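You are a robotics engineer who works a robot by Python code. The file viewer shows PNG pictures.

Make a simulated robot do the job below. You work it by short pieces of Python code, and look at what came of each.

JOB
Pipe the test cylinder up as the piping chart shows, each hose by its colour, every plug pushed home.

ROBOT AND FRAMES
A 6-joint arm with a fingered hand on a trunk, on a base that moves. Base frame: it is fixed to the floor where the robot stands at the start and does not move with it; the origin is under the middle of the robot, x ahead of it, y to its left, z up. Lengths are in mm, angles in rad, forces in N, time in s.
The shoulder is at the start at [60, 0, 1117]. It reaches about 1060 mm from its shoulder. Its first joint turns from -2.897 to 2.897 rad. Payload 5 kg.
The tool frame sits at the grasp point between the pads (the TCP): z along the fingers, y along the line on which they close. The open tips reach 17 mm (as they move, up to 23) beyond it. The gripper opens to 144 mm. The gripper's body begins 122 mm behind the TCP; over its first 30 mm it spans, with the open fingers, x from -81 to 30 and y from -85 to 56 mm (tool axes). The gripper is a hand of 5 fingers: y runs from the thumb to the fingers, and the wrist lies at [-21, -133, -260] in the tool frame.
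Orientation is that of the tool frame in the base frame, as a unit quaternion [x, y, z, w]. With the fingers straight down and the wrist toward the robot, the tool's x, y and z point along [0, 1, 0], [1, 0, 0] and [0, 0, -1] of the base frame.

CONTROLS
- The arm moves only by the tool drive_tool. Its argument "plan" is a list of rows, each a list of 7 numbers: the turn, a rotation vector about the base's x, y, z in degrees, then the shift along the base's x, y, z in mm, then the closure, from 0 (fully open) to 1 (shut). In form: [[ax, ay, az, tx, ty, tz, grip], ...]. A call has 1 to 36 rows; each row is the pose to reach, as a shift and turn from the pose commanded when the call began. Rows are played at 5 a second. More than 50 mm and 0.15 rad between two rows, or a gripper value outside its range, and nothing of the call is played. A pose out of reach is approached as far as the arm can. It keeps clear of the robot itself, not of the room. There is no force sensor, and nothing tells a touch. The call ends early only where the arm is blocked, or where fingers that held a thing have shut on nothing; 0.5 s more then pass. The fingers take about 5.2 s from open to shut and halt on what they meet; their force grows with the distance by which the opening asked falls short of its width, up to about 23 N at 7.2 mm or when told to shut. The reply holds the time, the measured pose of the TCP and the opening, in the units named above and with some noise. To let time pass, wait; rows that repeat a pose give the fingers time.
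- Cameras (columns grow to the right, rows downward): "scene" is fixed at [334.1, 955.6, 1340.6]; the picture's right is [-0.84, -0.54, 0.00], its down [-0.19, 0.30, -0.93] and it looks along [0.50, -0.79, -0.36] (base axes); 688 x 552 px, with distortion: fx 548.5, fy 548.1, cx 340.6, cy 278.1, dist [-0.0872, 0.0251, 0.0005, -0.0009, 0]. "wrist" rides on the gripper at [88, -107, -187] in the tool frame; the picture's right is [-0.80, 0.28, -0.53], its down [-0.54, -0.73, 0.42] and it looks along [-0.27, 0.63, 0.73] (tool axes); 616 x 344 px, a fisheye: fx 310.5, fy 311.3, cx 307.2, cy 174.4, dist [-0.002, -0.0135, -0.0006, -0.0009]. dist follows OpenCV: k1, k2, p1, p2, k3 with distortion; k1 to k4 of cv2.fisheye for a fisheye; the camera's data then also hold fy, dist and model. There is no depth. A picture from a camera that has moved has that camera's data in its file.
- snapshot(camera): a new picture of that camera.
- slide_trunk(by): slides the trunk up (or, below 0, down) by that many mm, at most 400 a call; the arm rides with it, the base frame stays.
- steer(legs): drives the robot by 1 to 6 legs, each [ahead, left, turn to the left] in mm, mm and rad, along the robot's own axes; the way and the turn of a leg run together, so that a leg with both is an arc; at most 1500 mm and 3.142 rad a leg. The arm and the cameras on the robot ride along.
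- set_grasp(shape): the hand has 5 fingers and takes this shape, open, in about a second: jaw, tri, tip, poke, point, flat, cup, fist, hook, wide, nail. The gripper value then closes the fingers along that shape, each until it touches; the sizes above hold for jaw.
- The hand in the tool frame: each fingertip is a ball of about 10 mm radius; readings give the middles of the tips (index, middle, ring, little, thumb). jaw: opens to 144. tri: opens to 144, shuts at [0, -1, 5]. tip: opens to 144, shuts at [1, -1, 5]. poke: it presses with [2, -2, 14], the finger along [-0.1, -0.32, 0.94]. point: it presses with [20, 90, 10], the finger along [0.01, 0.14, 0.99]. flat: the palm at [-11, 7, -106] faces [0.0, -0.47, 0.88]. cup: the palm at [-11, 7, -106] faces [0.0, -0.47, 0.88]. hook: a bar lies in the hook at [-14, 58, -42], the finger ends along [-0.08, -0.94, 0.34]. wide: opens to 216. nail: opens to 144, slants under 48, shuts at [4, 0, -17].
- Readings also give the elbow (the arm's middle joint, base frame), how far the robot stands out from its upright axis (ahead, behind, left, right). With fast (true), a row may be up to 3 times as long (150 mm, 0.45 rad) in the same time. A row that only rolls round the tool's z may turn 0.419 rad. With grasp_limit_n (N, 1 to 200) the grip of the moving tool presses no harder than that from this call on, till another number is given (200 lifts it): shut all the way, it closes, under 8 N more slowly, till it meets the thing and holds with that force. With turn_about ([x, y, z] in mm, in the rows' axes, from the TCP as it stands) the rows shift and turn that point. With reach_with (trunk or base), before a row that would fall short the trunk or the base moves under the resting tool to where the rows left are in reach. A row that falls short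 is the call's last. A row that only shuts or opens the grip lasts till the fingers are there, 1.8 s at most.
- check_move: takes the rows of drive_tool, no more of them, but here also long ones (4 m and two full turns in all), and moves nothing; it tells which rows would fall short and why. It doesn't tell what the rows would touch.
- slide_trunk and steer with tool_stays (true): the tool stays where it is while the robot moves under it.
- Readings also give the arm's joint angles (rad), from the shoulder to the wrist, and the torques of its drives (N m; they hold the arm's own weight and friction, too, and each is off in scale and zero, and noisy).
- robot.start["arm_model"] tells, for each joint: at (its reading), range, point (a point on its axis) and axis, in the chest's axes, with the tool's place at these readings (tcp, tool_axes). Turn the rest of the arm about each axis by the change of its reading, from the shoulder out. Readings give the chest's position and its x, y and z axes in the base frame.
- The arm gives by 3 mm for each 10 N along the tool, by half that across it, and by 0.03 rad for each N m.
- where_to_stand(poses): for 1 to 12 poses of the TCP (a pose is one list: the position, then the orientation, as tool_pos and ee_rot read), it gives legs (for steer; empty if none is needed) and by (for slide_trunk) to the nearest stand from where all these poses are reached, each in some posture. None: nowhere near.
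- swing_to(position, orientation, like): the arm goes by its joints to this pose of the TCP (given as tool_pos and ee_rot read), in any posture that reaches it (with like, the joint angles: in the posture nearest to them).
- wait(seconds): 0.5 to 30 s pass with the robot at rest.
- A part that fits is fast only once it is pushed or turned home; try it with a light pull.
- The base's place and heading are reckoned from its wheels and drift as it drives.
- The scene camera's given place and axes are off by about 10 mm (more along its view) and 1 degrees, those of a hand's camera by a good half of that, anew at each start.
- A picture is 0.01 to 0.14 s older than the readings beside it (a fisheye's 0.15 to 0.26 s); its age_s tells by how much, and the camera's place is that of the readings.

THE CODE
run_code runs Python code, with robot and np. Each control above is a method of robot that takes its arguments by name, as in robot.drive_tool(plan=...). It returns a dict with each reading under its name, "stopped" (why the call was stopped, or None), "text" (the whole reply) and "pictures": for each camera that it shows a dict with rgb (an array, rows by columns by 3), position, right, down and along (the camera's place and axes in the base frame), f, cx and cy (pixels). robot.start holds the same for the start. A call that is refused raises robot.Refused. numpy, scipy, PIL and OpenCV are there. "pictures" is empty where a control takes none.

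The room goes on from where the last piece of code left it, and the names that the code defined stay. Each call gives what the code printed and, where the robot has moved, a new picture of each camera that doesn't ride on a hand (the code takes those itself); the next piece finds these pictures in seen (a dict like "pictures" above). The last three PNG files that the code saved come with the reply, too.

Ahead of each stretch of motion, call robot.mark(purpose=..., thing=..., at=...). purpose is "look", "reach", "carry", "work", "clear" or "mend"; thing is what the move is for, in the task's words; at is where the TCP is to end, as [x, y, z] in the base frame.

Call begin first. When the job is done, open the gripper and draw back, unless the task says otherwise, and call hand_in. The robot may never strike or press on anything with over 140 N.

Request:
begin()

```text
The code runs in /workdir/runs/start0.
time: 0.0
tool_pos: [526.7, -115.3, 1204.1]
ee_rot: [0.708, 0.707, -0.001, -0.001]
grip_width: 144.0
shape: jaw
fingertips: [[9.1, 81.7, 4.8], [-15.8, 81.8, 6.3], [-39.2, 83.1, 0.3], [-60.8, 80.7, -25.5], [0.0, -82.7, 2.4]]
joint angles: [0.389, -0.258, 0.0, 1.936, 0.026, 1.028, -0.789]
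joint torques: [0.08, -13.8, 0.62, -18.85, 1.07, -1.49, 0.16]
elbow: [9.2, 22.1, 1471.8]
trunk travel left (down, up): [-526.0, 64.0]
robot x, y, heading: [2.5, -1.3, 0.001]
stands out: [634.0, 319.0, 319.0, 319.0]
chest position: [-0.1, -0.3, 1117.4]
chest axes: [[1.0, 0.0, -0.0004], [0.0, 1.0, -0.0002], [0.0004, 0.0002, 1.0]]
at 0 s; pictures: scene
```

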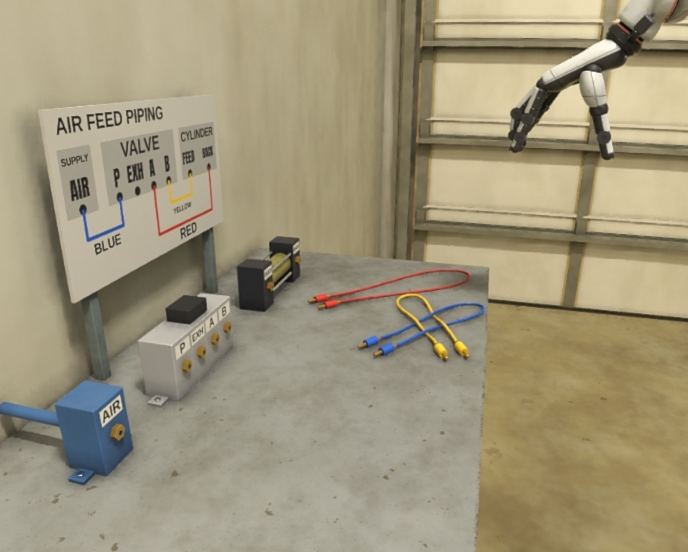

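```python
from PIL import Image
import cv2
print({k:v for k,v in robot.start.items() if k not in('pictures',)})
s=robot.snapshot(camera='scene'); w=robot.snapshot(camera='wrist')
print(s['text']); print(w['text'])
S=s['pictures']['scene']; W=w['pictures']['wrist']
print({k:v for k,v in S.items() if k!='rgb'}); print({k:v for k,v in W.items() if k!='rgb'})
def sv(p,name,box=None,sc=2):
    im=Image.fromarray(p['rgb'] if isinstance(p,dict) else p)
    if box: im=im.crop(box)
    im.resize((int(im.width*sc),int(im.height*sc)),Image.LANCZOS).save(name)
sv(S,'s.png'); sv(W,'w.png')
```

```text
{'stopped': None, 'text': 'time: 0.0\ntool_pos: [526.7, -115.3, 1204.1]\nee_rot: [0.708, 0.707, -0.001, -0.001]\ngrip_width: 144.0\nshape: jaw\nfingertips: [[9.1, 81.7, 4.8], [-15.8, 81.8, 6.3], [-39.2, 83.1, 0.3], [-60.8, 80.7, -25.5], [0.0, -82.7, 2.4]]\njoint angles: [0.389, -0.258, 0.0, 1.936, 0.026, 1.028, -0.789]\njoint torques: [0.08, -13.8, 0.62, -18.85, 1.07, -1.49, 0.16]\nelbow: [9.2, 22.1, 1471.8]\ntrunk travel left (down, up): [-526.0, 64.0]\nrobot x, y, heading: [2.5, -1.3, 0.001]\nstands out: [634.0, 319.0, 319.0, 319.0]\nchest position: [-0.1, -0.3, 1117.4]\nchest axes: [[1.0, 0.0, -0.0004], [0.0, 1.0, -0.0002], [0.0004, 0.0002, 1.0]]', 'time': 0.0, 'tool_pos': [526.7, -115.3, 1204.1], 'ee_rot': [0.708, 0.707, -0.001, -0.001], 'grip_width': 144.0, 'shape': 'jaw', 'fingertips': [[9.1, 81.7, 4.8], [-15.8, 81.8, 6.3], [-39.2, 83.1, 0.3], [-60.8, 80.7, -25.5], [0.0, -82.7, 2.4]], 'joint angles': [0.389, -0.258, 0.0, 1.936, 0.026, 1.028, -0.789], 'joint torques': [0.08, -13.8, 0.62, -18.85, 1.07, -1.49, 0.16], 'elbow': [9.2, 22.1, 1471.8], 'trunk travel left (down, up)': [-526.0, 64.0], 'robot x, y, heading': [2.5, -1.3, 0.001], 'stands out': [634.0, 319.0, 319.0, 319.0], 'chest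 position': [-0.1, -0.3, 1117.4], 'chest axes': [[1.0, 0.0, -0.0004], [0.0, 1.0, -0.0002], [0.0004, 0.0002, 1.0]], 'arm_model': {'at': [0.39008, -0.25901, 0.0, 1.93522, 0.02635, 1.02782, -0.78819], 'range': [[-2.86234, 2.86234], [-1.46608, 2.05949], [0.0, 0.0], [0.03491, 2.56563], [-2.86234, 2.86234], [-2.86234, 2.86234], [-3.00197, 3.00197]], 'point': [[59.6, -0.1, -171.4], [59.5, -0.2, 0.3], [34.4, 10.1, 102.8], [10.6, 19.8, 352.2], [135.2, -31.4, 377.4], [391.8, -136.9, 348.1], [433.9, -136.9, 292.2]], 'axis': [[0.0004, 0.0002, -1.0], [0.3803, 0.9249, 0.0003], [0.0, 0.0, 0.0], [0.3803, 0.9249, 0.0003], [0.9198, -0.3781, -0.105], [0.7914, 0.6106, -0.0296], [0.6021, 0.0001, -0.7984]], 'slides': [False, False, False, False, False, False, False], 'tcp': [525.2, -115.6, 87.9], 'tool_axes': [[0.0, 1.0, 0.0001], [1.0, 0.0, 0.0004], [0.0004, 0.0001, -1.0]]}}
taken
taken
{'position': array([ 334.1,  955.6, 1340.6]), 'right': array([-0.8427, -0.5384,  0.    ]), 'down': array([-0.1936,  0.303 , -0.9331]), 'along': array([ 0.5024, -0.7863, -0.3596]), 'f': 548.5, 'cx': 340.6, 'cy': 278.1, 'fy': 548.1, 'dist': array([-0.0872,  0.0251,  0.0005, -0.0009,  0.    ]), 'model': 'radial', 'age_s': 0.024}
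{'position': array([ 417.7,  -27.3, 1391.9]), 'right': array([ 0.2837, -0.7963,  0.5343]), 'down': array([-0.7261, -0.5423, -0.4228]), 'along': array([ 0.6264, -0.268 , -0.732 ]), 'f': 310.5, 'cx': 307.2, 'cy': 174.4, 'fy': 311.3, 'dist': array([-0.002 , -0.0135, -0.0006, -0.0009]), 'model': 'fisheye', 'age_s': 0.239}
at 0 s; pictures: s.png, w.png
```

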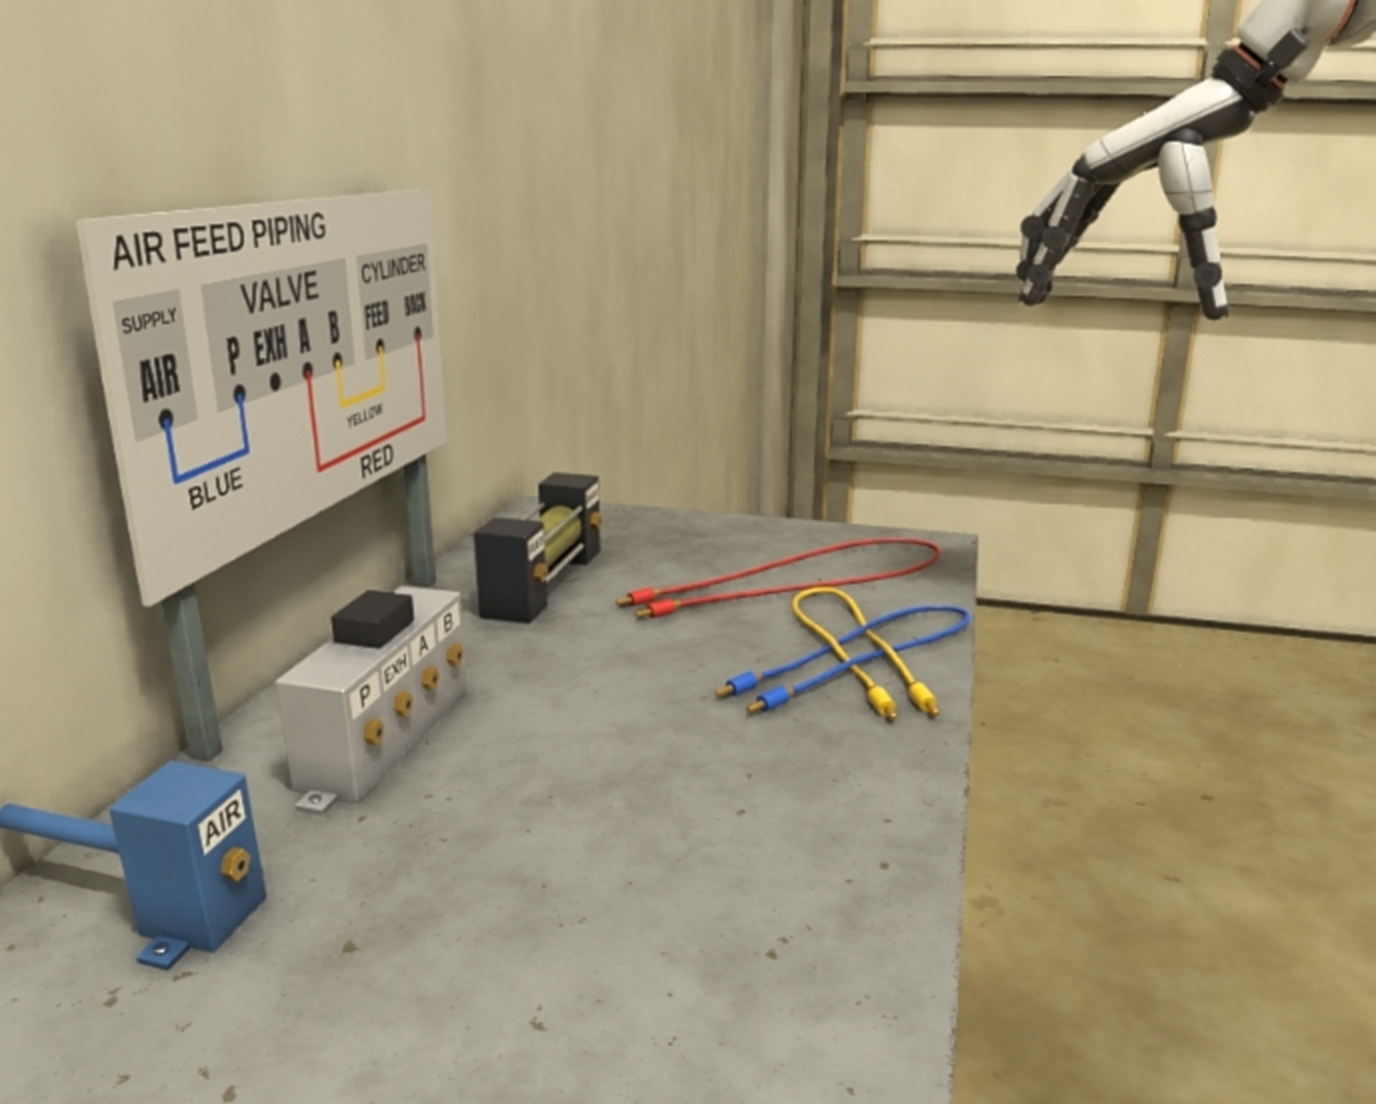

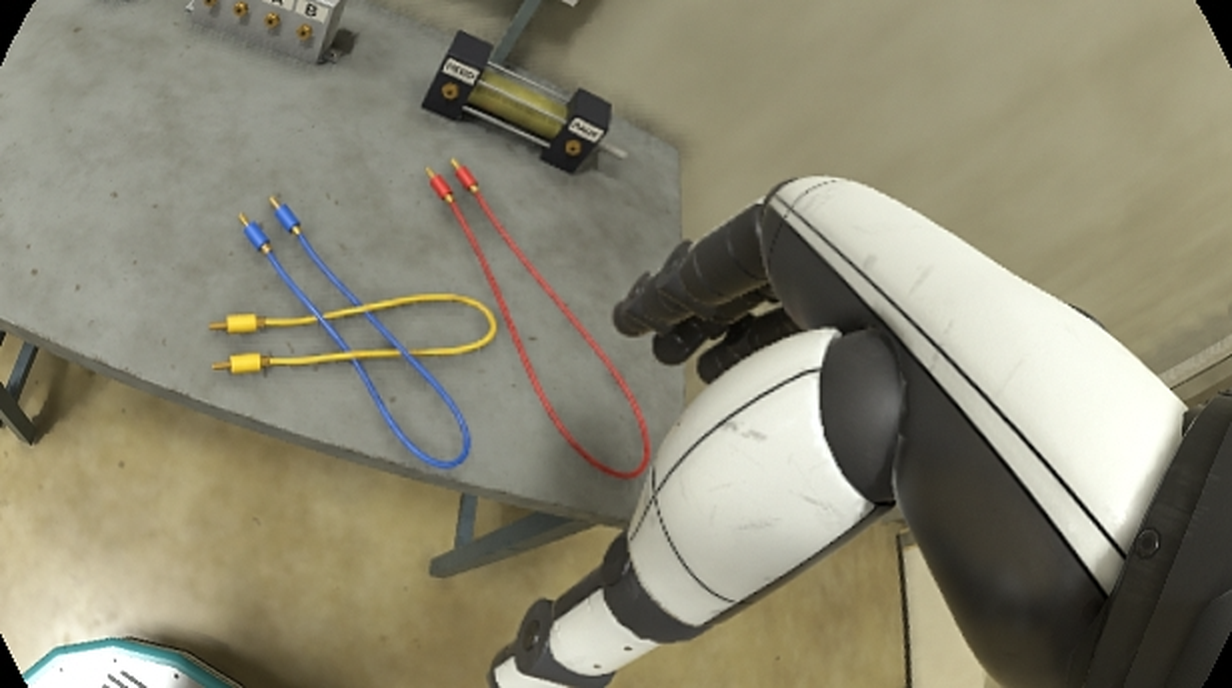

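```python
def snap(cam,n=4):
    ps=[robot.snapshot(camera=cam)['pictures'][cam] for i in range(n)]
    p=dict(ps[-1]); p['rgb']=np.mean([q['rgb'].astype(float) for q in ps],0).round().astype(np.uint8)
    for k in ('position','right','down','along'): p[k]=np.mean([q[k] for q in ps],0)
    return p
S0=snap('scene',8); W0=snap('wrist',8)
print({k:v for k,v in W0.items() if k!='rgb'})
sv(S0,'a.png',(290,250,500,380),6); sv(W0,'b.png',(90,60,340,250),5); sv(S0,'c.png',(130,220,320,410),6)
```

```text
{'position': array([ 417.7,  -27.3, 1391.9]), 'right': array([ 0.2837, -0.7963,  0.5343]), 'down': array([-0.7261, -0.5423, -0.4228]), 'along': array([ 0.6264, -0.268 , -0.732 ]), 'f': 310.5, 'cx': 307.2, 'cy': 174.4, 'fy': 311.3, 'dist': array([-0.002 , -0.0135, -0.0006, -0.0009]), 'model': 'fisheye', 'age_s': 0.239}
at 0 s; pictures: a.png, b.png, c.png
```

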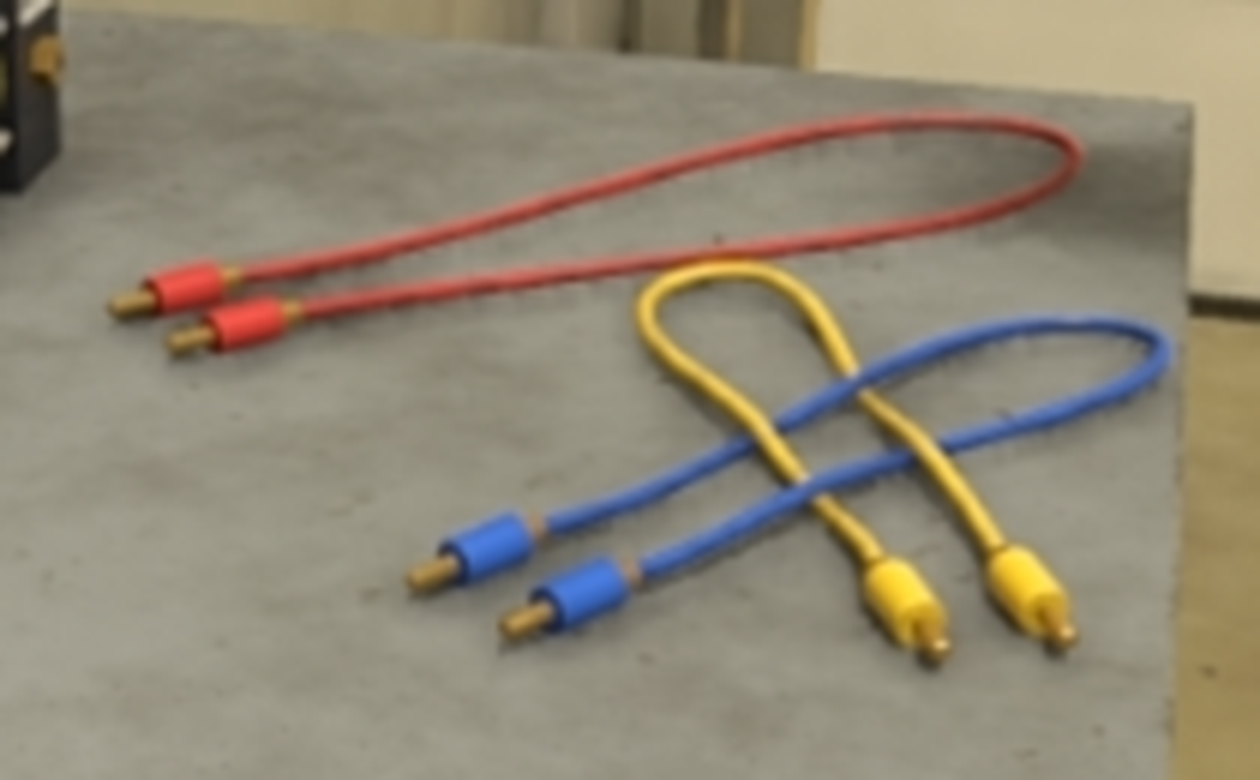

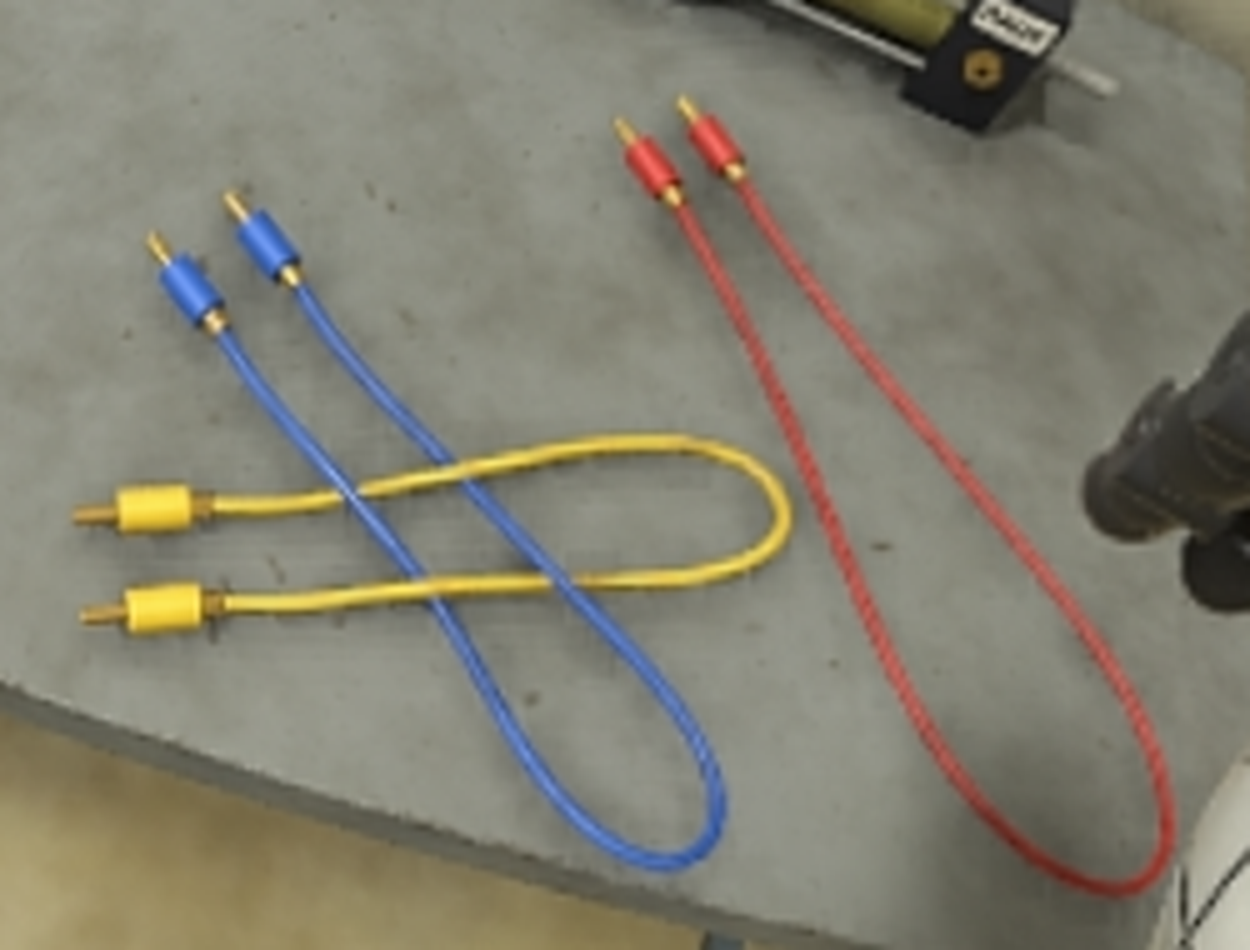

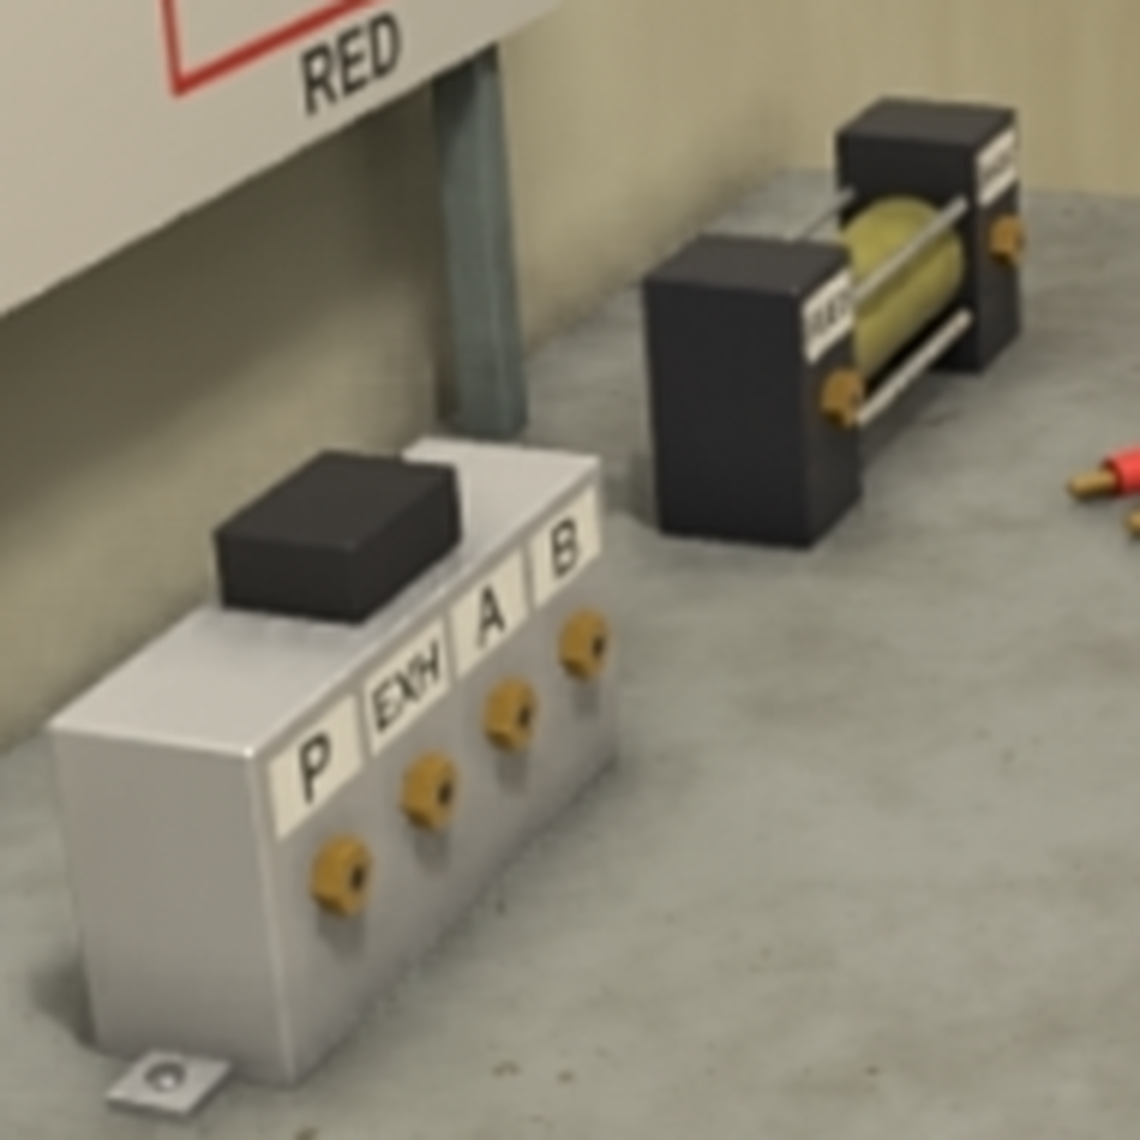

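```python
from scipy.spatial.transform import Rotation as R
from scipy.optimize import least_squares
from PIL import ImageDraw
np.set_printoptions(precision=2,suppress=True,linewidth=160)
def Km(p): return np.array([[p['f'],0,p['cx']],[0,p['fy'],p['cy']],[0,0,1.]])
def Rm(p): return np.stack([p['right'],p['down'],p['along']],1)
def ray(p,uv):
    a=np.array(uv,float).reshape(-1,1,2)
    if p['model']=='fisheye': n=cv2.fisheye.undistortPoints(a,Km(p),np.array(p['dist'],float))
    else: n=cv2.undistortPoints(a,Km(p),np.array(p['dist'],float))
    d=np.c_[n.reshape(-1,2),np.ones(len(n))]@Rm(p).T
    d/=np.linalg.norm(d,axis=1)[:,None]
    return d[0] if np.ndim(uv)==1 else d
def proj(p,X):
    c=(np.atleast_2d(X)-p['position'])@Rm(p); k=p['dist']
    if p['model']=='fisheye':
        r=np.hypot(c[:,0],c[:,1])+1e-12; t=np.arctan2(r,c[:,2]); td=t*(1+k[0]*t**2+k[1]*t**4+k[2]*t**6+k[3]*t**8)
        x=c[:,0]/r*td; y=c[:,1]/r*td
    else:
        a=c[:,0]/c[:,2]; b=c[:,1]/c[:,2]; r2=a*a+b*b; s=1+k[0]*r2+k[1]*r2**2+k[4]*r2**3
        x=a*s+2*k[2]*a*b+k[3]*(r2+2*a*a); y=b*s+k[2]*(r2+2*b*b)+2*k[3]*a*b
    o=np.c_[p['f']*x+p['cx'],p['fy']*y+p['cy']]
    return o[0] if np.ndim(X)==1 else o
def tri(obs):
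    A=np.zeros((3,3));b=np.zeros(3)
    for p,uv in obs:
        d=ray(p,uv);M=np.eye(3)-np.outer(d,d);A+=M;b+=M@p['position']
    X=np.linalg.solve(A,b)
    f=lambda X:np.concatenate([proj(p,X)-uv for p,uv in obs])
    r=least_squares(f,X); return r.x,r.fun
def onz(p,uv,z):
    d=ray(p,uv); 
    return p['position']+d*((z-p['position'][2])/d[...,2])[...,None]
def cp(box,sc,u,v): return np.array([box[0]+(u+.5)/sc-.5,box[1]+(v+.5)/sc-.5])
A_=lambda u,v:cp((290,250),6,u,v); B_=lambda u,v:cp((90,60),5,u,v); C_=lambda u,v:cp((130,220),6,u,v); F_=lambda u,v:cp((0,0),2,u,v)
pts={'BR':(A_(489,547),B_(267,244)),'BL':(A_(582,593),B_(191,288)),'Y1':(A_(904,602),B_(154,509)),'Y2':(A_(1027,588),B_(163,608)),
'R1':(A_(245,323),B_(652,166)),'R2':(A_(185,288),B_(714,143)),'B':(C_(597,647),F_(304,34)),'A':(C_(523,716),F_(272,21)),'EXH':(C_(444,793),F_(240,10)),
'FEED':(C_(853,399),F_(450,92)),'BACK':(C_(1017,241),F_(573,148)),
'BRt':(A_(412,581),B_(229,194)),'BLt':(A_(505,628),B_(153,236)),'Y1t':(A_(937,652),B_(73,515)),'Y2t':(A_(1065,637),B_(81,616))}
for k,(a,b) in pts.items(): print(k,*tri([(S0,a),(W0,b)]))
```

```text
BR [772.29 160.52 864.65] [ 1.2   1.09  0.85 -1.55]
BL [734.04 171.44 864.9 ] [ 1.16  0.97  0.81 -1.44]
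Y1 [649.22 123.24 864.04] [ 1.61  1.07  0.99 -1.72]
Y2 [619.71  97.11 865.15] [ 1.88  1.13  1.09 -1.91]
R1 [933.21  53.99 861.83] [ 1.16  1.37  0.93 -1.71]
R2 [970.34  38.13 861.16] [ 1.11  1.38  0.94 -1.7 ]
B [979.12 316.43 901.76] [ 0.8   1.13  0.82 -1.7 ]
A [965.49 362.02 902.77] [ 0.62  0.87  0.65 -1.38]
EXH [950.82 407.72 903.25] [ 0.56  0.79  0.61 -1.32]
FEED [1039.6   120.41  901.52] [ 0.95  1.41  0.95 -1.77]
BACK [1093.54  -50.51  899.99] [ 1.03  1.58  1.05 -1.79]
BRt [782.66 189.83 863.14] [ 1.14  1.06  0.85 -1.54]
BLt [744.19 200.72 863.64] [ 1.13  0.98  0.83 -1.48]
Y1t [628.63 146.73 864.23] [ 1.78  1.12  1.13 -1.91]
Y2t [599.01 120.02 865.34] [ 1.95  1.11  1.17 -1.99]
at 0 s; pictures: none, as the robot has not moved
```

```python
def topview(p,z,xr=(400,1250),yr=(-400,900),s=1.0,name=None,grid=100):
    xs=np.arange(xr[1],xr[0],-1/s); ys=np.arange(yr[1],yr[0],-1/s)
    X,Y=np.meshgrid(xs,ys,indexing='ij')
    P=np.c_[X.ravel(),Y.ravel(),np.full(X.size,z)]
    uv=proj(p,P); uv[((P-p['position'])@p['along'])<0]=-10
    uv=uv.reshape(*X.shape,2).astype(np.float32)
    im=Image.fromarray(cv2.remap(p['rgb'],uv[...,0],uv[...,1],cv2.INTER_CUBIC)); d=ImageDraw.Draw(im,'RGBA')
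    for x in range(int(np.ceil(xr[0]/grid)*grid),int(xr[1])+1,grid):
        d.line([0,(xr[1]-x)*s,im.width,(xr[1]-x)*s],fill=(255,255,255,70)); d.text((2,(xr[1]-x)*s),str(x),fill=(255,0,255))
    for y in range(int(np.ceil(yr[0]/grid)*grid),int(yr[1])+1,grid):
        d.line([(yr[1]-y)*s,0,(yr[1]-y)*s,im.height],fill=(255,255,255,70)); d.text(((yr[1]-y)*s+2,2),str(y),fill=(255,0,255))
    if name: im.save(name)
    return im
topview(S0,857,name='a.png'); topview(W0,857,name='b.png')
print(onz(S0,F_(241,865),905),onz(S0,C_(357,876),904))
sv(S0,'c.png',(480,0,688,180),6)
```

```text
[884.21 622.81 905.  ] [938.73 452.21 904.  ]
at 0 s; pictures: a.png, b.png, c.png
```

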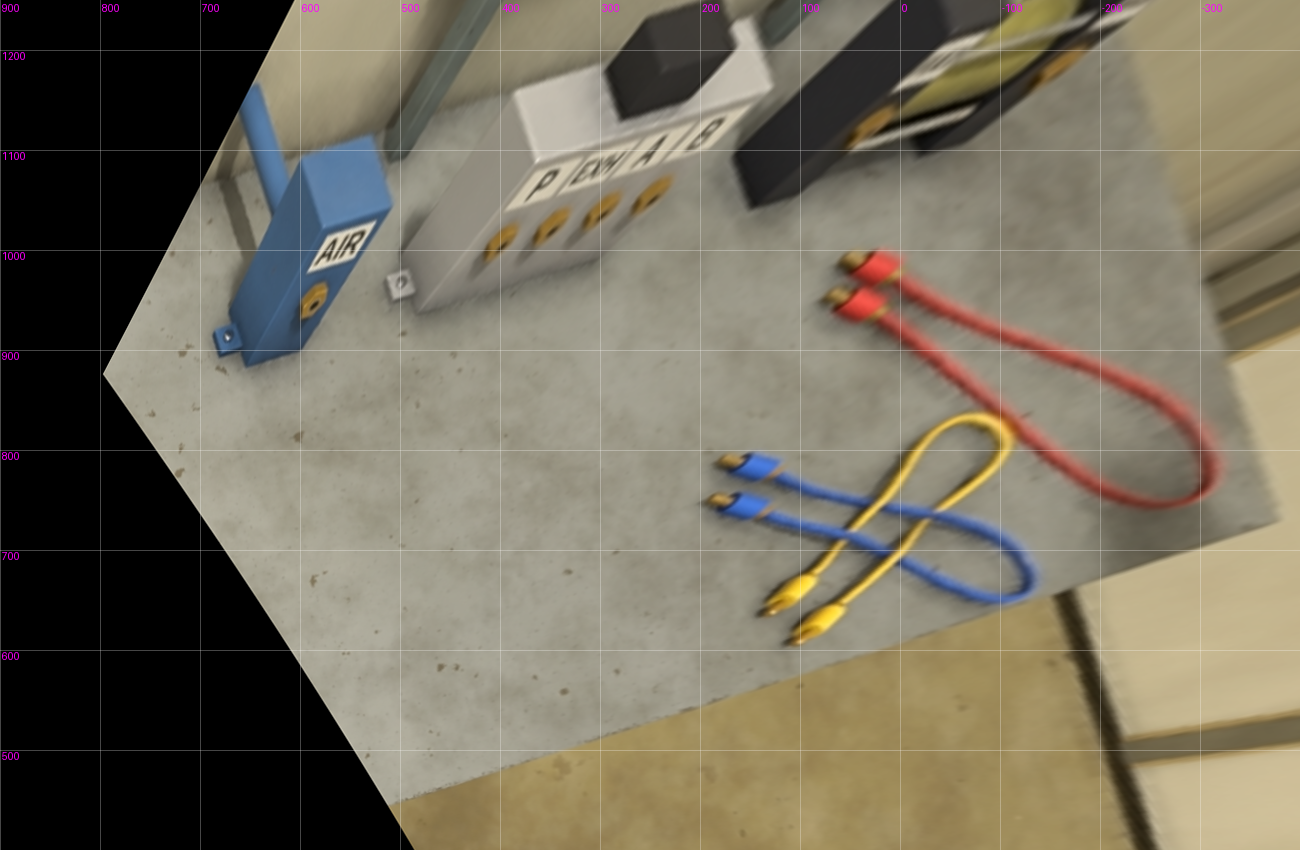

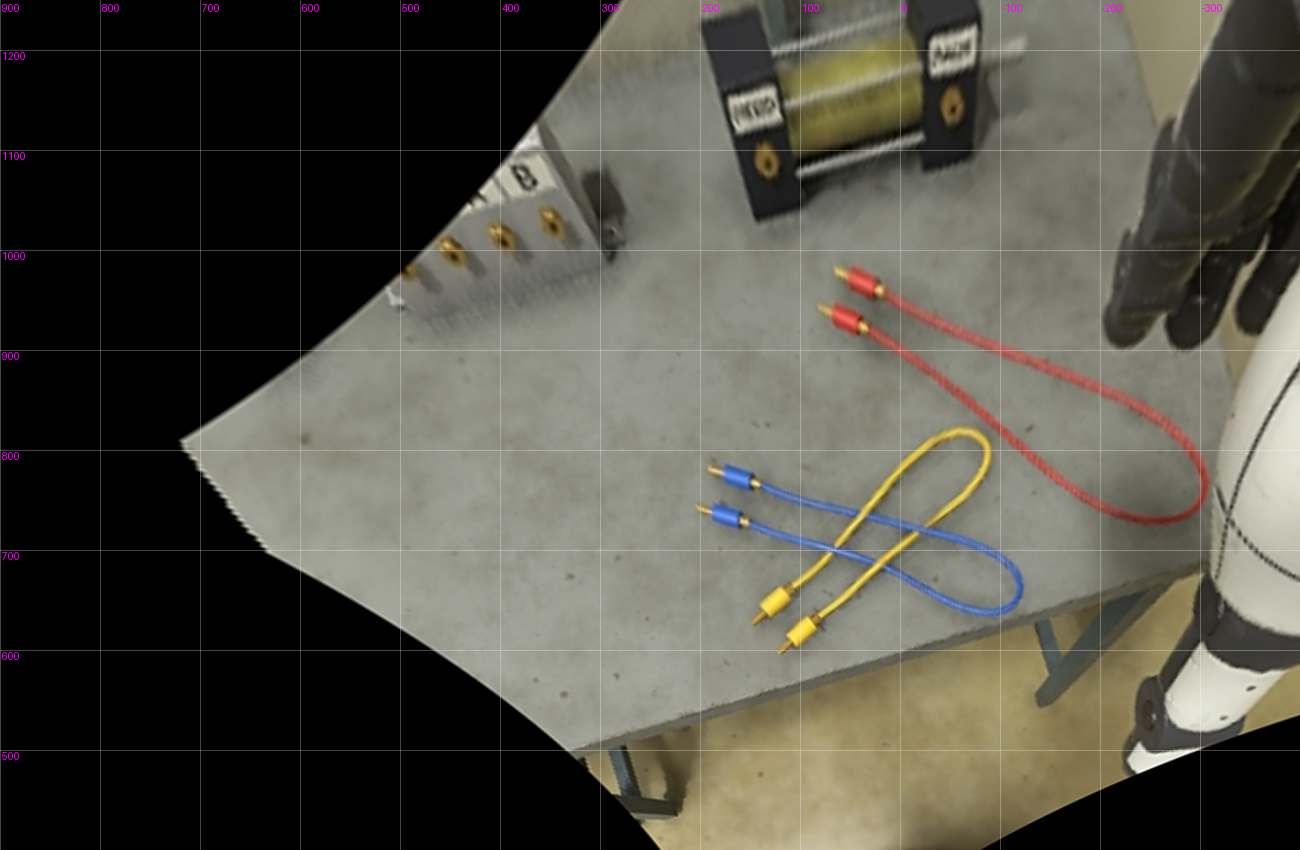

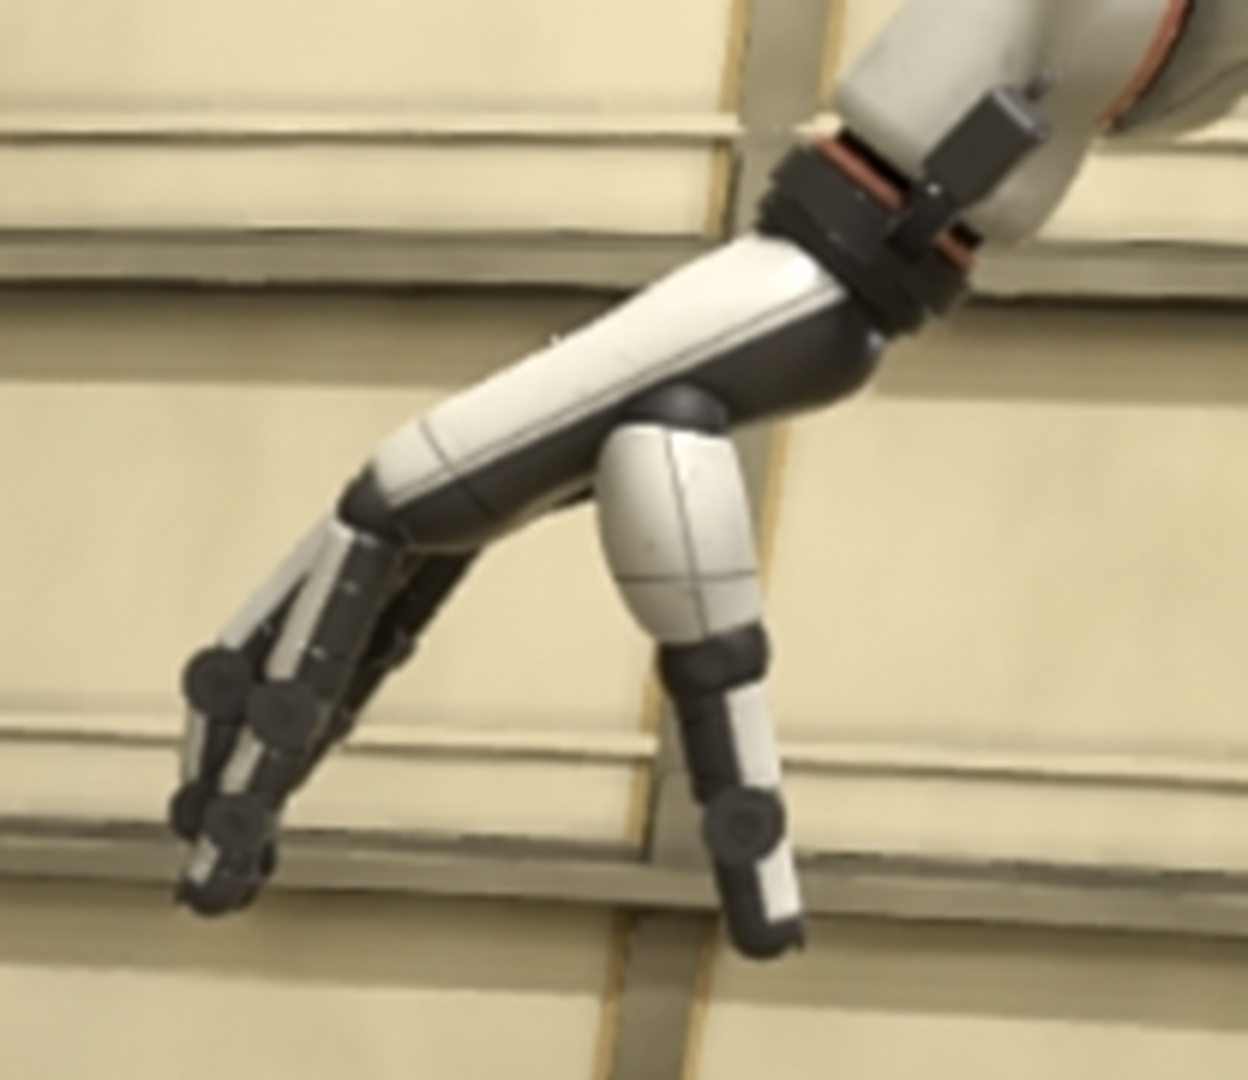

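```python
AM=robot.start['arm_model']
def fk(q):
    Rr=np.eye(3);t=np.zeros(3);P=[]
    for i in range(7):
        a=np.array(AM['axis'][i]);p=np.array(AM['point'][i]);P.append(Rr@p+t)
        if np.linalg.norm(a)<.5: continue
        Ri=R.from_rotvec(a/np.linalg.norm(a)*(q[i]-AM['at'][i])).as_matrix()
        t=t+Rr@(p-Ri@p);Rr=Rr@Ri
    return Rr@np.array(AM['tcp'])+t,Rr@np.array(AM['tool_axes']).T,P
def ori(head,pitch=0,roll=0):
    # plug frame: x along heading; hand leans back by pitch
    return (R.from_euler('z',head,degrees=True)*R.from_euler('x',roll,degrees=True)*R.from_euler('y',-pitch,degrees=True)*R.from_euler('x',180,degrees=True))
def ik(p,Rt,chest,hd,q0=None):
    Rc=R.from_euler('z',hd).as_matrix(); pc=Rc.T@(np.array(p)-chest); Rt=Rc.T@Rt.as_matrix()
    q0=np.array(AM['at']) if q0 is None else q0
    def f(q):
        a,b,_=fk(q); return np.r_[a-pc,300*R.from_matrix(b@Rt.T).as_rotvec(),.1*(q-q0)]
    r=least_squares(f,q0); return r.x,np.linalg.norm(r.fun[:6])
th=np.radians(17.5);U=np.array([np.cos(th),np.sin(th),0]);V=np.array([-np.sin(th),np.cos(th),0]);Z=np.array([0,0,1.])
T={'BL':([734,171,870],71),'park':([600,150,870],135),'Y1':([649,123,870],131),'Y2':([620,97,870],131),'R1':([933,54,870],62),'R2':([970,38,870],60),
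'AIR':([874,620,910],17.5),'P':([929,449,910],17.5),'B':([969,313,910],17.5),'FEED':([1030,117,910],17.5),'BACK':([1084,-53,910],17.5)}
ch=225*U+105*V+1117*Z; print(ch)
for k,(p,h) in T.items(): print(k,*ik(p,ori(h,20),ch,th))
print(robot.where_to_stand(poses=[list(map(float,p))+list(ori(h,20).as_quat()) for p,h in T.values()]))
```

```text
[ 183.01  167.8  1117.  ]
BL [ 0.52  0.22 -0.    2.44 -0.68 -0.35  1.13] 0.0004674524621496002
park [ 0.85  0.34 -0.    2.26  0.62  1.12 -2.22] 0.00012594142592716915
Y1 [ 0.85  0.42 -0.    2.12  0.62  1.12 -2.15] 0.00011777693821239577
Y2 [ 0.94  0.41 -0.    2.15  0.57  1.16 -2.21] 0.00011777339931609125
R1 [ 0.61  0.63  0.    1.76  1.24  0.19 -0.97] 0.0005077176236846752
R2 [ 0.61  0.71  0.    1.61  0.86  0.2  -0.56] 0.00020931126670481492
AIR [-0.52  1.04 -0.    0.91  9.16 -1.61 -6.51] 0.0009469748913802818
P [-0.28  0.81  0.    1.32  2.65 -1.26 -0.38] 0.0003413218730758221
B [-0.06  0.74 -0.    1.44  2.51 -1.04 -0.54] 0.00030834852104692404
FEED [ 0.27  0.8  -0.    1.35  2.45 -0.82 -0.88] 0.00034789468662382915
BACK [ 0.51  1.02 -0.    0.95  2.67 -0.78 -1.32] 0.0005152843760236236
{'stopped': None, 'text': 'legs: [[225.0, 225.0, 0.0]]\nby: 0.0', 'legs': [[225.0, 225.0, 0.0]], 'by': 0.0, 'pictures': {}}
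at 0 s; pictures: scene
```

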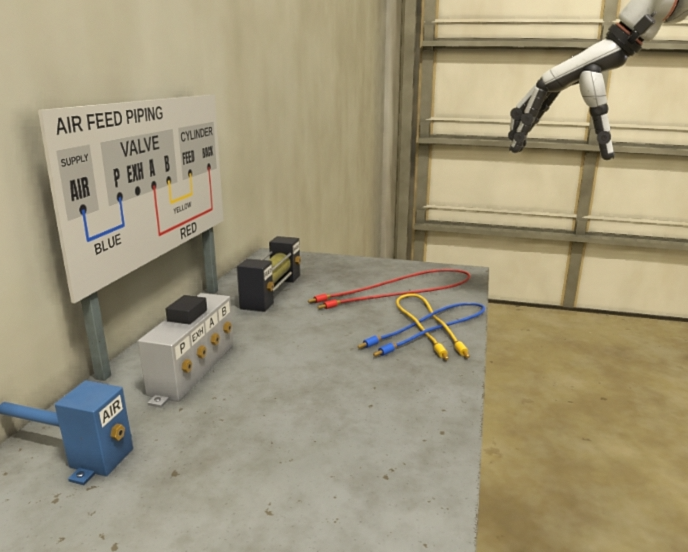

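```python
from scipy.spatial.transform import Slerp
def track(p0,R0,p1,R1,ch,hd,q,n=8):
    sl=Slerp([0,1],R.concatenate([R0,R1]));m=9
    for s in np.linspace(0,1,n+1)[1:]:
        q,e=ik(np.array(p0)*(1-s)+np.array(p1)*s,sl(s),ch,hd,q); m=min(m,q[5])
    return q,round(e,1),round(m,2)
for zc in (1000,920,860):
    ch=230*U+110*V+zc*Z; print(zc)
    p0=ch+525*U-115*V+88*Z
    for k,(p,h) in T.items(): print(' ',k,*track(p0,ori(107.5),p,ori(h,20),ch,th,np.array(AM['at'])))
```

```text
1000
  BL [ 0.54 -0.08  0.    2.39  0.95  0.3  -0.8 ] 0.0 0.3
  park [ 0.87  0.08 -0.    2.21  0.39  1.37 -2.06] 0.0 1.04
  Y1 [ 0.87  0.19  0.    2.07  0.42  1.35 -1.99] 0.0 1.04
  Y2 [ 0.96  0.17 -0.    2.1   0.37  1.4  -2.07] 0.0 1.04
  R1 [ 0.62  0.44 -0.    1.72  0.47  0.37 -0.28] 0.0 0.37
  R2 [ 0.62  0.53  0.    1.58  0.33  0.4  -0.13] 0.0 0.4
  AIR [-0.52  0.91  0.    0.85 -1.28  1.8   1.75] 0.0 0.76
  P [-0.27  0.66 -0.    1.27 -1.18  1.42  1.84] 0.0 0.72
  B [-0.05  0.59 -0.    1.39 -1.13  1.2   1.79] 0.0 0.67
  FEED [ 0.27  0.65  0.    1.28 -1.01  0.98  1.56] 0.0 0.6
  BACK [ 0.52  0.91  0.    0.86 -0.81  0.98  1.17] 0.0 0.58
920
  BL [ 0.54 -0.22 -0.    2.3   0.43  0.49 -0.35] 0.0 0.49
  park [ 0.87 -0.04  0.    2.13  0.27  1.56 -1.98] 0.0 1.07
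  Y1 [ 0.87  0.08 -0.    1.99  0.3   1.53 -1.91] 0.0 1.06
  Y2 [ 0.96  0.06  0.    2.02  0.25  1.59 -2.  ] 0.0 1.07
  R1 [ 0.62  0.35 -0.    1.64  0.23  0.55 -0.13] 0.0 0.55
  R2 [ 0.62  0.45 -0.    1.49  0.15  0.58 -0.03] 0.0 0.58
  AIR [-0.52  0.92  0.    0.65 -1.38  2.    1.51] 0.0 0.82
  P [-0.27  0.61 -0.    1.15 -1.21  1.58  1.66] 0.0 0.79
  B [-0.05  0.53  0.    1.28 -1.12  1.35  1.61] 0.0 0.75
  FEED [ 0.27  0.6  -0.    1.16 -0.97  1.14  1.37] 0.0 0.7
  BACK [ 0.52  0.91 -0.    0.66 -0.8   1.18  0.99] 0.0 0.69
860
  BL [ 0.54 -0.28  0.    2.2   0.25  0.66 -0.24] 0.0 0.66
  park [ 0.87 -0.1  -0.    2.03  0.19  1.71 -1.94] 0.0 1.09
  Y1 [ 0.87  0.02 -0.    1.9   0.22  1.67 -1.87] 0.0 1.08
  Y2 [ 0.96 -0.    0.    1.93  0.17  1.74 -1.96] 0.0 1.09
  R1 [ 0.62  0.31  0.    1.55  0.12  0.7  -0.08] 0.0 0.7
  R2 [ 0.62  0.41  0.    1.4   0.05  0.73 -0.01] 0.0 0.73
  AIR [-0.52  1.08 -0.    0.21 -1.61  2.33  1.13] 1.2 0.86
  P [-0.27  0.61  0.    1.01 -1.25  1.72  1.5 ] 0.0 0.83
  B [-0.05  0.52 -0.    1.15 -1.13  1.48  1.46] 0.0 0.81
  FEED [ 0.27  0.6   0.    1.03 -0.96  1.28  1.23] 0.0 0.78
  BACK [ 0.52  1.08  0.    0.21 -0.86  1.5   0.74] 0.4 0.77
at 0 s; pictures: none, as the robot has not moved
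```

```python
LOG={}
def rec(name,r,scene=True):
    LOG[name]=dict(r=r,W=snap('wrist',4),S=snap('scene',4) if scene else None); return LOG[name]
def show(r):
    print('t',r['time'],'pos',r['tool_pos'],'q',r['ee_rot'],'w',r['grip_width'],'stop',r['stopped']); print(' tips',r['fingertips'][0],r['fingertips'][4],'j',r['joint angles'],'tq',r['joint torques'],'chest',r['chest position'])
d=235*U+125*V; leg=R.from_euler('z',-th/2).apply(d)*(th/2)/np.sin(th/2)
robot.mark(purpose='reach',thing='blue hose plug',at=[720,240,1054])
r=robot.steer(legs=[[float(leg[0]),float(leg[1]),float(th)]]); print(r['text']); rec('st',r)
sv(LOG['st']['W'],'a.png')
r=robot.slide_trunk(by=-150); print(r['text']); rec('tr',r)
sv(LOG['tr']['W'],'b.png')
```

```text
time: 2.2
tool_pos: [724.1, 249.2, 1204.3]
ee_rot: [0.586, 0.811, -0.001, 0.0]
grip_width: 144.0
shape: jaw
fingertips: [[9.1, 81.7, 4.8], [-15.8, 81.8, 6.3], [-39.2, 83.1, 0.3], [-60.8, 80.7, -25.5], [0.0, -82.7, 2.4]]
joint angles: [0.389, -0.258, 0.0, 1.934, 0.024, 1.028, -0.789]
joint torques: [0.87, -13.54, 0.42, -18.05, 1.16, -1.52, 0.16]
elbow: [192.4, 218.5, 1467.5]
trunk travel left (down, up): [-526.0, 64.0]
robot x, y, heading: [193.4, 191.7, 0.319]
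stands out: [634.0, 319.0, 319.0, 319.0]
chest position: [188.2, 194.8, 1117.6]
chest axes: [[0.9496, 0.3135, -0.0005], [-0.3135, 0.9496, -0.0002], [0.0004, 0.0003, 1.0]]
time: 4.5
tool_pos: [723.6, 250.3, 1054.5]
ee_rot: [0.587, 0.81, 0.0, 0.0]
grip_width: 144.0
shape: jaw
fingertips: [[9.1, 81.7, 4.8], [-15.8, 81.8, 6.3], [-39.2, 83.1, 0.3], [-60.8, 80.7, -25.5], [0.0, -82.7, 2.4]]
joint angles: [0.389, -0.258, 0.0, 1.936, 0.026, 1.028, -0.787]
joint torques: [0.03, -13.54, 0.87, -18.26, 1.12, -1.53, 0.21]
elbow: [190.8, 215.1, 1322.0]
trunk travel left (down, up): [-376.0, 214.0]
robot x, y, heading: [193.5, 191.7, 0.319]
stands out: [634.0, 319.0, 319.0, 319.0]
chest position: [187.8, 194.3, 967.7]
chest axes: [[0.9497, 0.3133, -0.0004], [-0.3133, 0.9497, -0.0001], [0.0003, 0.0003, 1.0]]
at 5 s; pictures: scene, a.png, b.png
```

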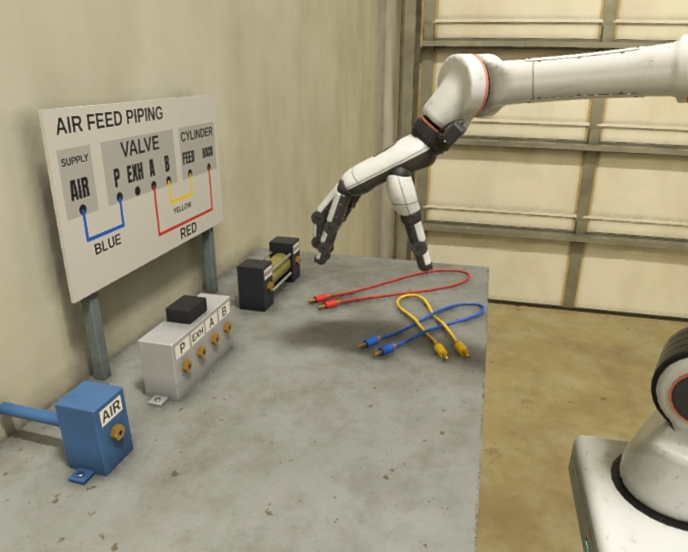

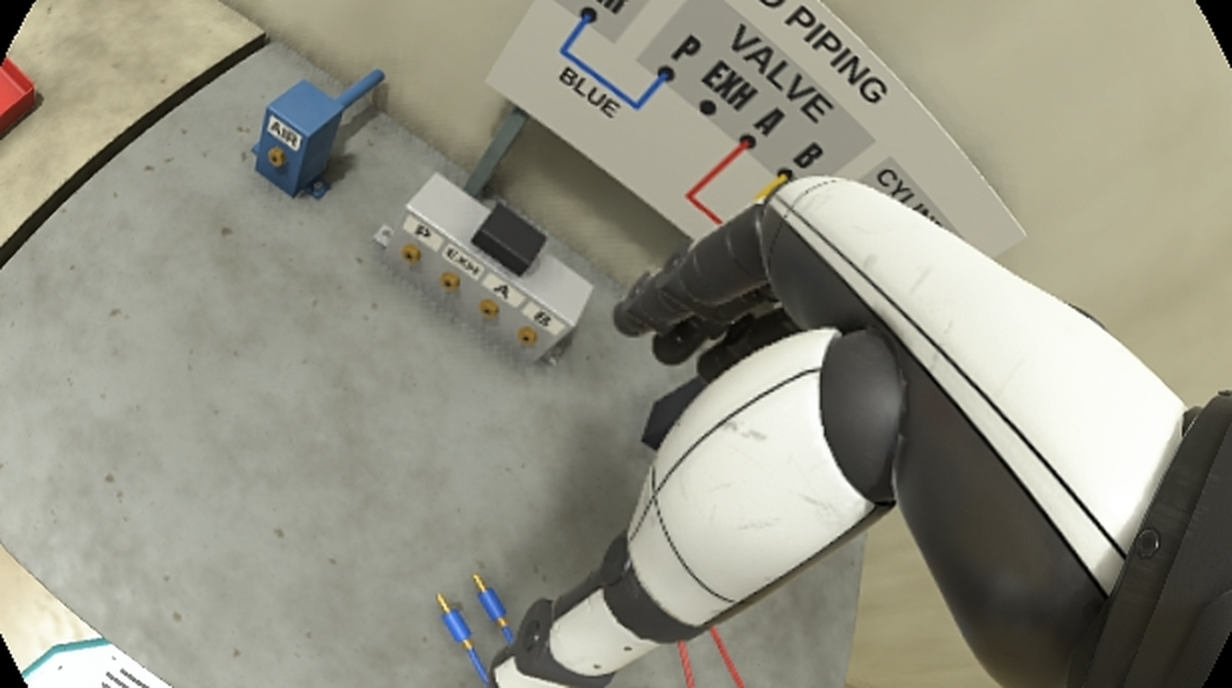

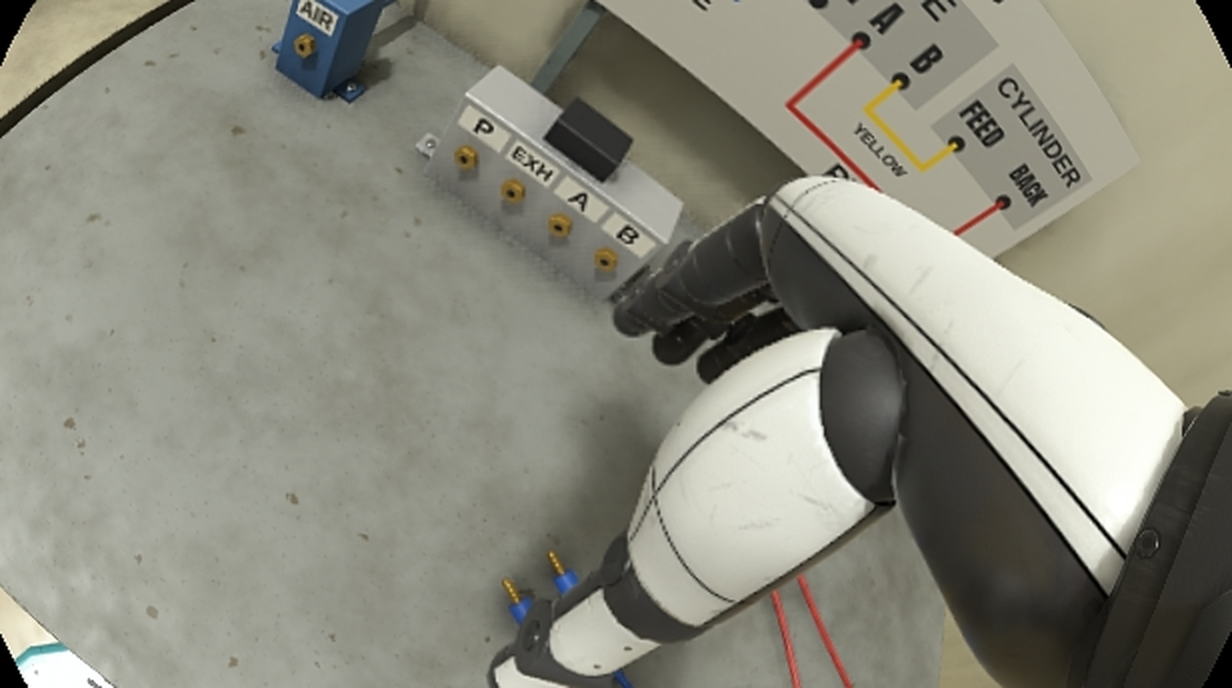

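```python
r0=r
r=robot.set_grasp(shape='tip'); print(r['text'])
CMD=dict(p=(np.array(r['tool_pos'])+np.array(r0['tool_pos']))/2,R=R.from_quat([r['ee_rot'],r0['ee_rot']]).mean(),g=0.0)
gw=lambda w:1-w/144
def mkrows(way,v=35,w=0.11,ease=True,dg=0.045):
    # way: list of (pos,Rot,grip); smooth path through them
    P=[CMD['p']];Rs=[CMD['R']];G=[CMD['g']]
    for p,Rr,g in way:
        P.append(P[-1] if p is None else np.array(p,float));Rs.append(Rs[-1] if Rr is None else Rr);G.append(G[-1] if g is None else g)
    d=[max(np.linalg.norm(P[i+1]-P[i])/v,(Rs[i+1]*Rs[i].inv()).magnitude()/w,abs(G[i+1]-G[i])/dg,1e-3) for i in range(len(way))]
    t=np.r_[0,np.cumsum(d)];Tt=t[-1]
    n=max(1,int(np.ceil(Tt*(1.15 if ease and Tt>3 else 1)))); s=np.arange(1,n+1)/n
    if ease and Tt>3: s=s-0.3*np.sin(2*np.pi*s)/(2*np.pi)
    s=np.clip(s*Tt,0,Tt)
    from scipy.interpolate import PchipInterpolator
    pp=PchipInterpolator(t,np.array(P))(s); rr=Slerp(t,R.concatenate(Rs))(s); gg=np.interp(s,t,G)
    rows=[[*map(float,np.degrees((rr[i]*CMD['R'].inv()).as_rotvec())),*map(float,pp[i]-CMD['p']),float(gg[i])] for i in range(n)]
    return rows,(P[-1],Rs[-1],G[-1])
HIST=[]
def go(way,v=35,w=0.11,ease=True,dg=0.07,**kw):
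    global last
    rows,(p,Rr,g)=mkrows(way,v,w,ease,dg)
    r=robot.drive_tool(plan=rows,**kw); CMD.update(p=p,R=Rr,g=g); last=r
    HIST.append((dict(CMD),{k:x for k,x in r.items() if k!='pictures'}))
    show(r); print(' rows',len(rows),'err',np.array(r['tool_pos'])-p,np.degrees((R.from_quat(r['ee_rot'])*Rr.inv()).as_rotvec()))
    if r['stopped']: print(r['text'])
    return r
robot.mark(purpose='reach',thing='blue hose plug',at=[733,169,872])
r=go([([733,169,945],ori(71,20),gw(30))]); print(r['text']); rec('bl1',r)
sv(LOG['bl1']['W'],'a.png'); sv(LOG['bl1']['S'],'b.png',(300,200,500,380),6)
```

```text
time: 5.5
tool_pos: [723.4, 250.3, 1054.5]
ee_rot: [0.587, 0.81, 0.0, 0.0]
grip_width: 136.0
shape: tip
fingertips: [[1.1, 81.0, 3.7], [-12.7, -4.2, -63.3], [-37.1, -11.1, -72.0], [-52.2, -12.8, -80.5], [0.0, -82.7, 2.4]]
joint angles: [0.389, -0.26, 0.0, 1.936, 0.024, 1.026, -0.785]
joint torques: [0.35, -12.96, 1.35, -18.88, 1.08, -1.42, 0.1]
elbow: [190.8, 215.1, 1322.0]
trunk travel left (down, up): [-376.0, 214.0]
robot x, y, heading: [193.5, 191.7, 0.319]
stands out: [620.0, 319.0, 319.0, 319.0]
chest position: [187.7, 194.3, 967.6]
chest axes: [[0.9497, 0.3133, -0.0004], [-0.3133, 0.9497, -0.0002], [0.0003, 0.0003, 1.0]]
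t 8.9 pos [732.1, 168.0, 944.5] q [0.802, 0.572, 0.141, -0.101] w 32.7 stop None
 tips [2.1, 17.0, 3.3] [1.1, -18.8, 1.9] j [0.63, -0.237, 0.0, 2.246, 0.398, 0.606, -0.417] tq [0.75, -13.62, 0.58, -18.67, 0.97, -1.39, 0.08] chest [187.7, 194.1, 967.6]
 rows 14 err [-0.9 -1.  -0.5] [-0.01  0.05  0.  ]
time: 8.9
tool_pos: [732.1, 168.0, 944.5]
ee_rot: [0.802, 0.572, 0.141, -0.101]
grip_width: 32.7
shape: tip
fingertips: [[2.1, 17.0, 3.3], [-11.9, -5.5, -69.6], [-34.7, -10.1, -80.5], [-51.2, -11.3, -89.7], [1.1, -18.8, 1.9]]
joint angles: [0.63, -0.237, 0.0, 2.246, 0.398, 0.606, -0.417]
joint torques: [0.75, -13.62, 0.58, -18.67, 0.97, -1.39, 0.08]
elbow: [202.9, 226.4, 1322.0]
joints allow a turn about the tool's z of: [0.0, 0.0]
trunk travel left (down, up): [-376.0, 214.0]
robot x, y, heading: [193.5, 191.7, 0.319]
stands out: [557.0, 319.0, 319.0, 319.0]
chest position: [187.7, 194.1, 967.6]
chest axes: [[0.9497, 0.3133, -0.0003], [-0.3133, 0.9497, 0.0], [0.0003, 0.0001, 1.0]]
at 9 s; pictures: scene, a.png, b.png
```

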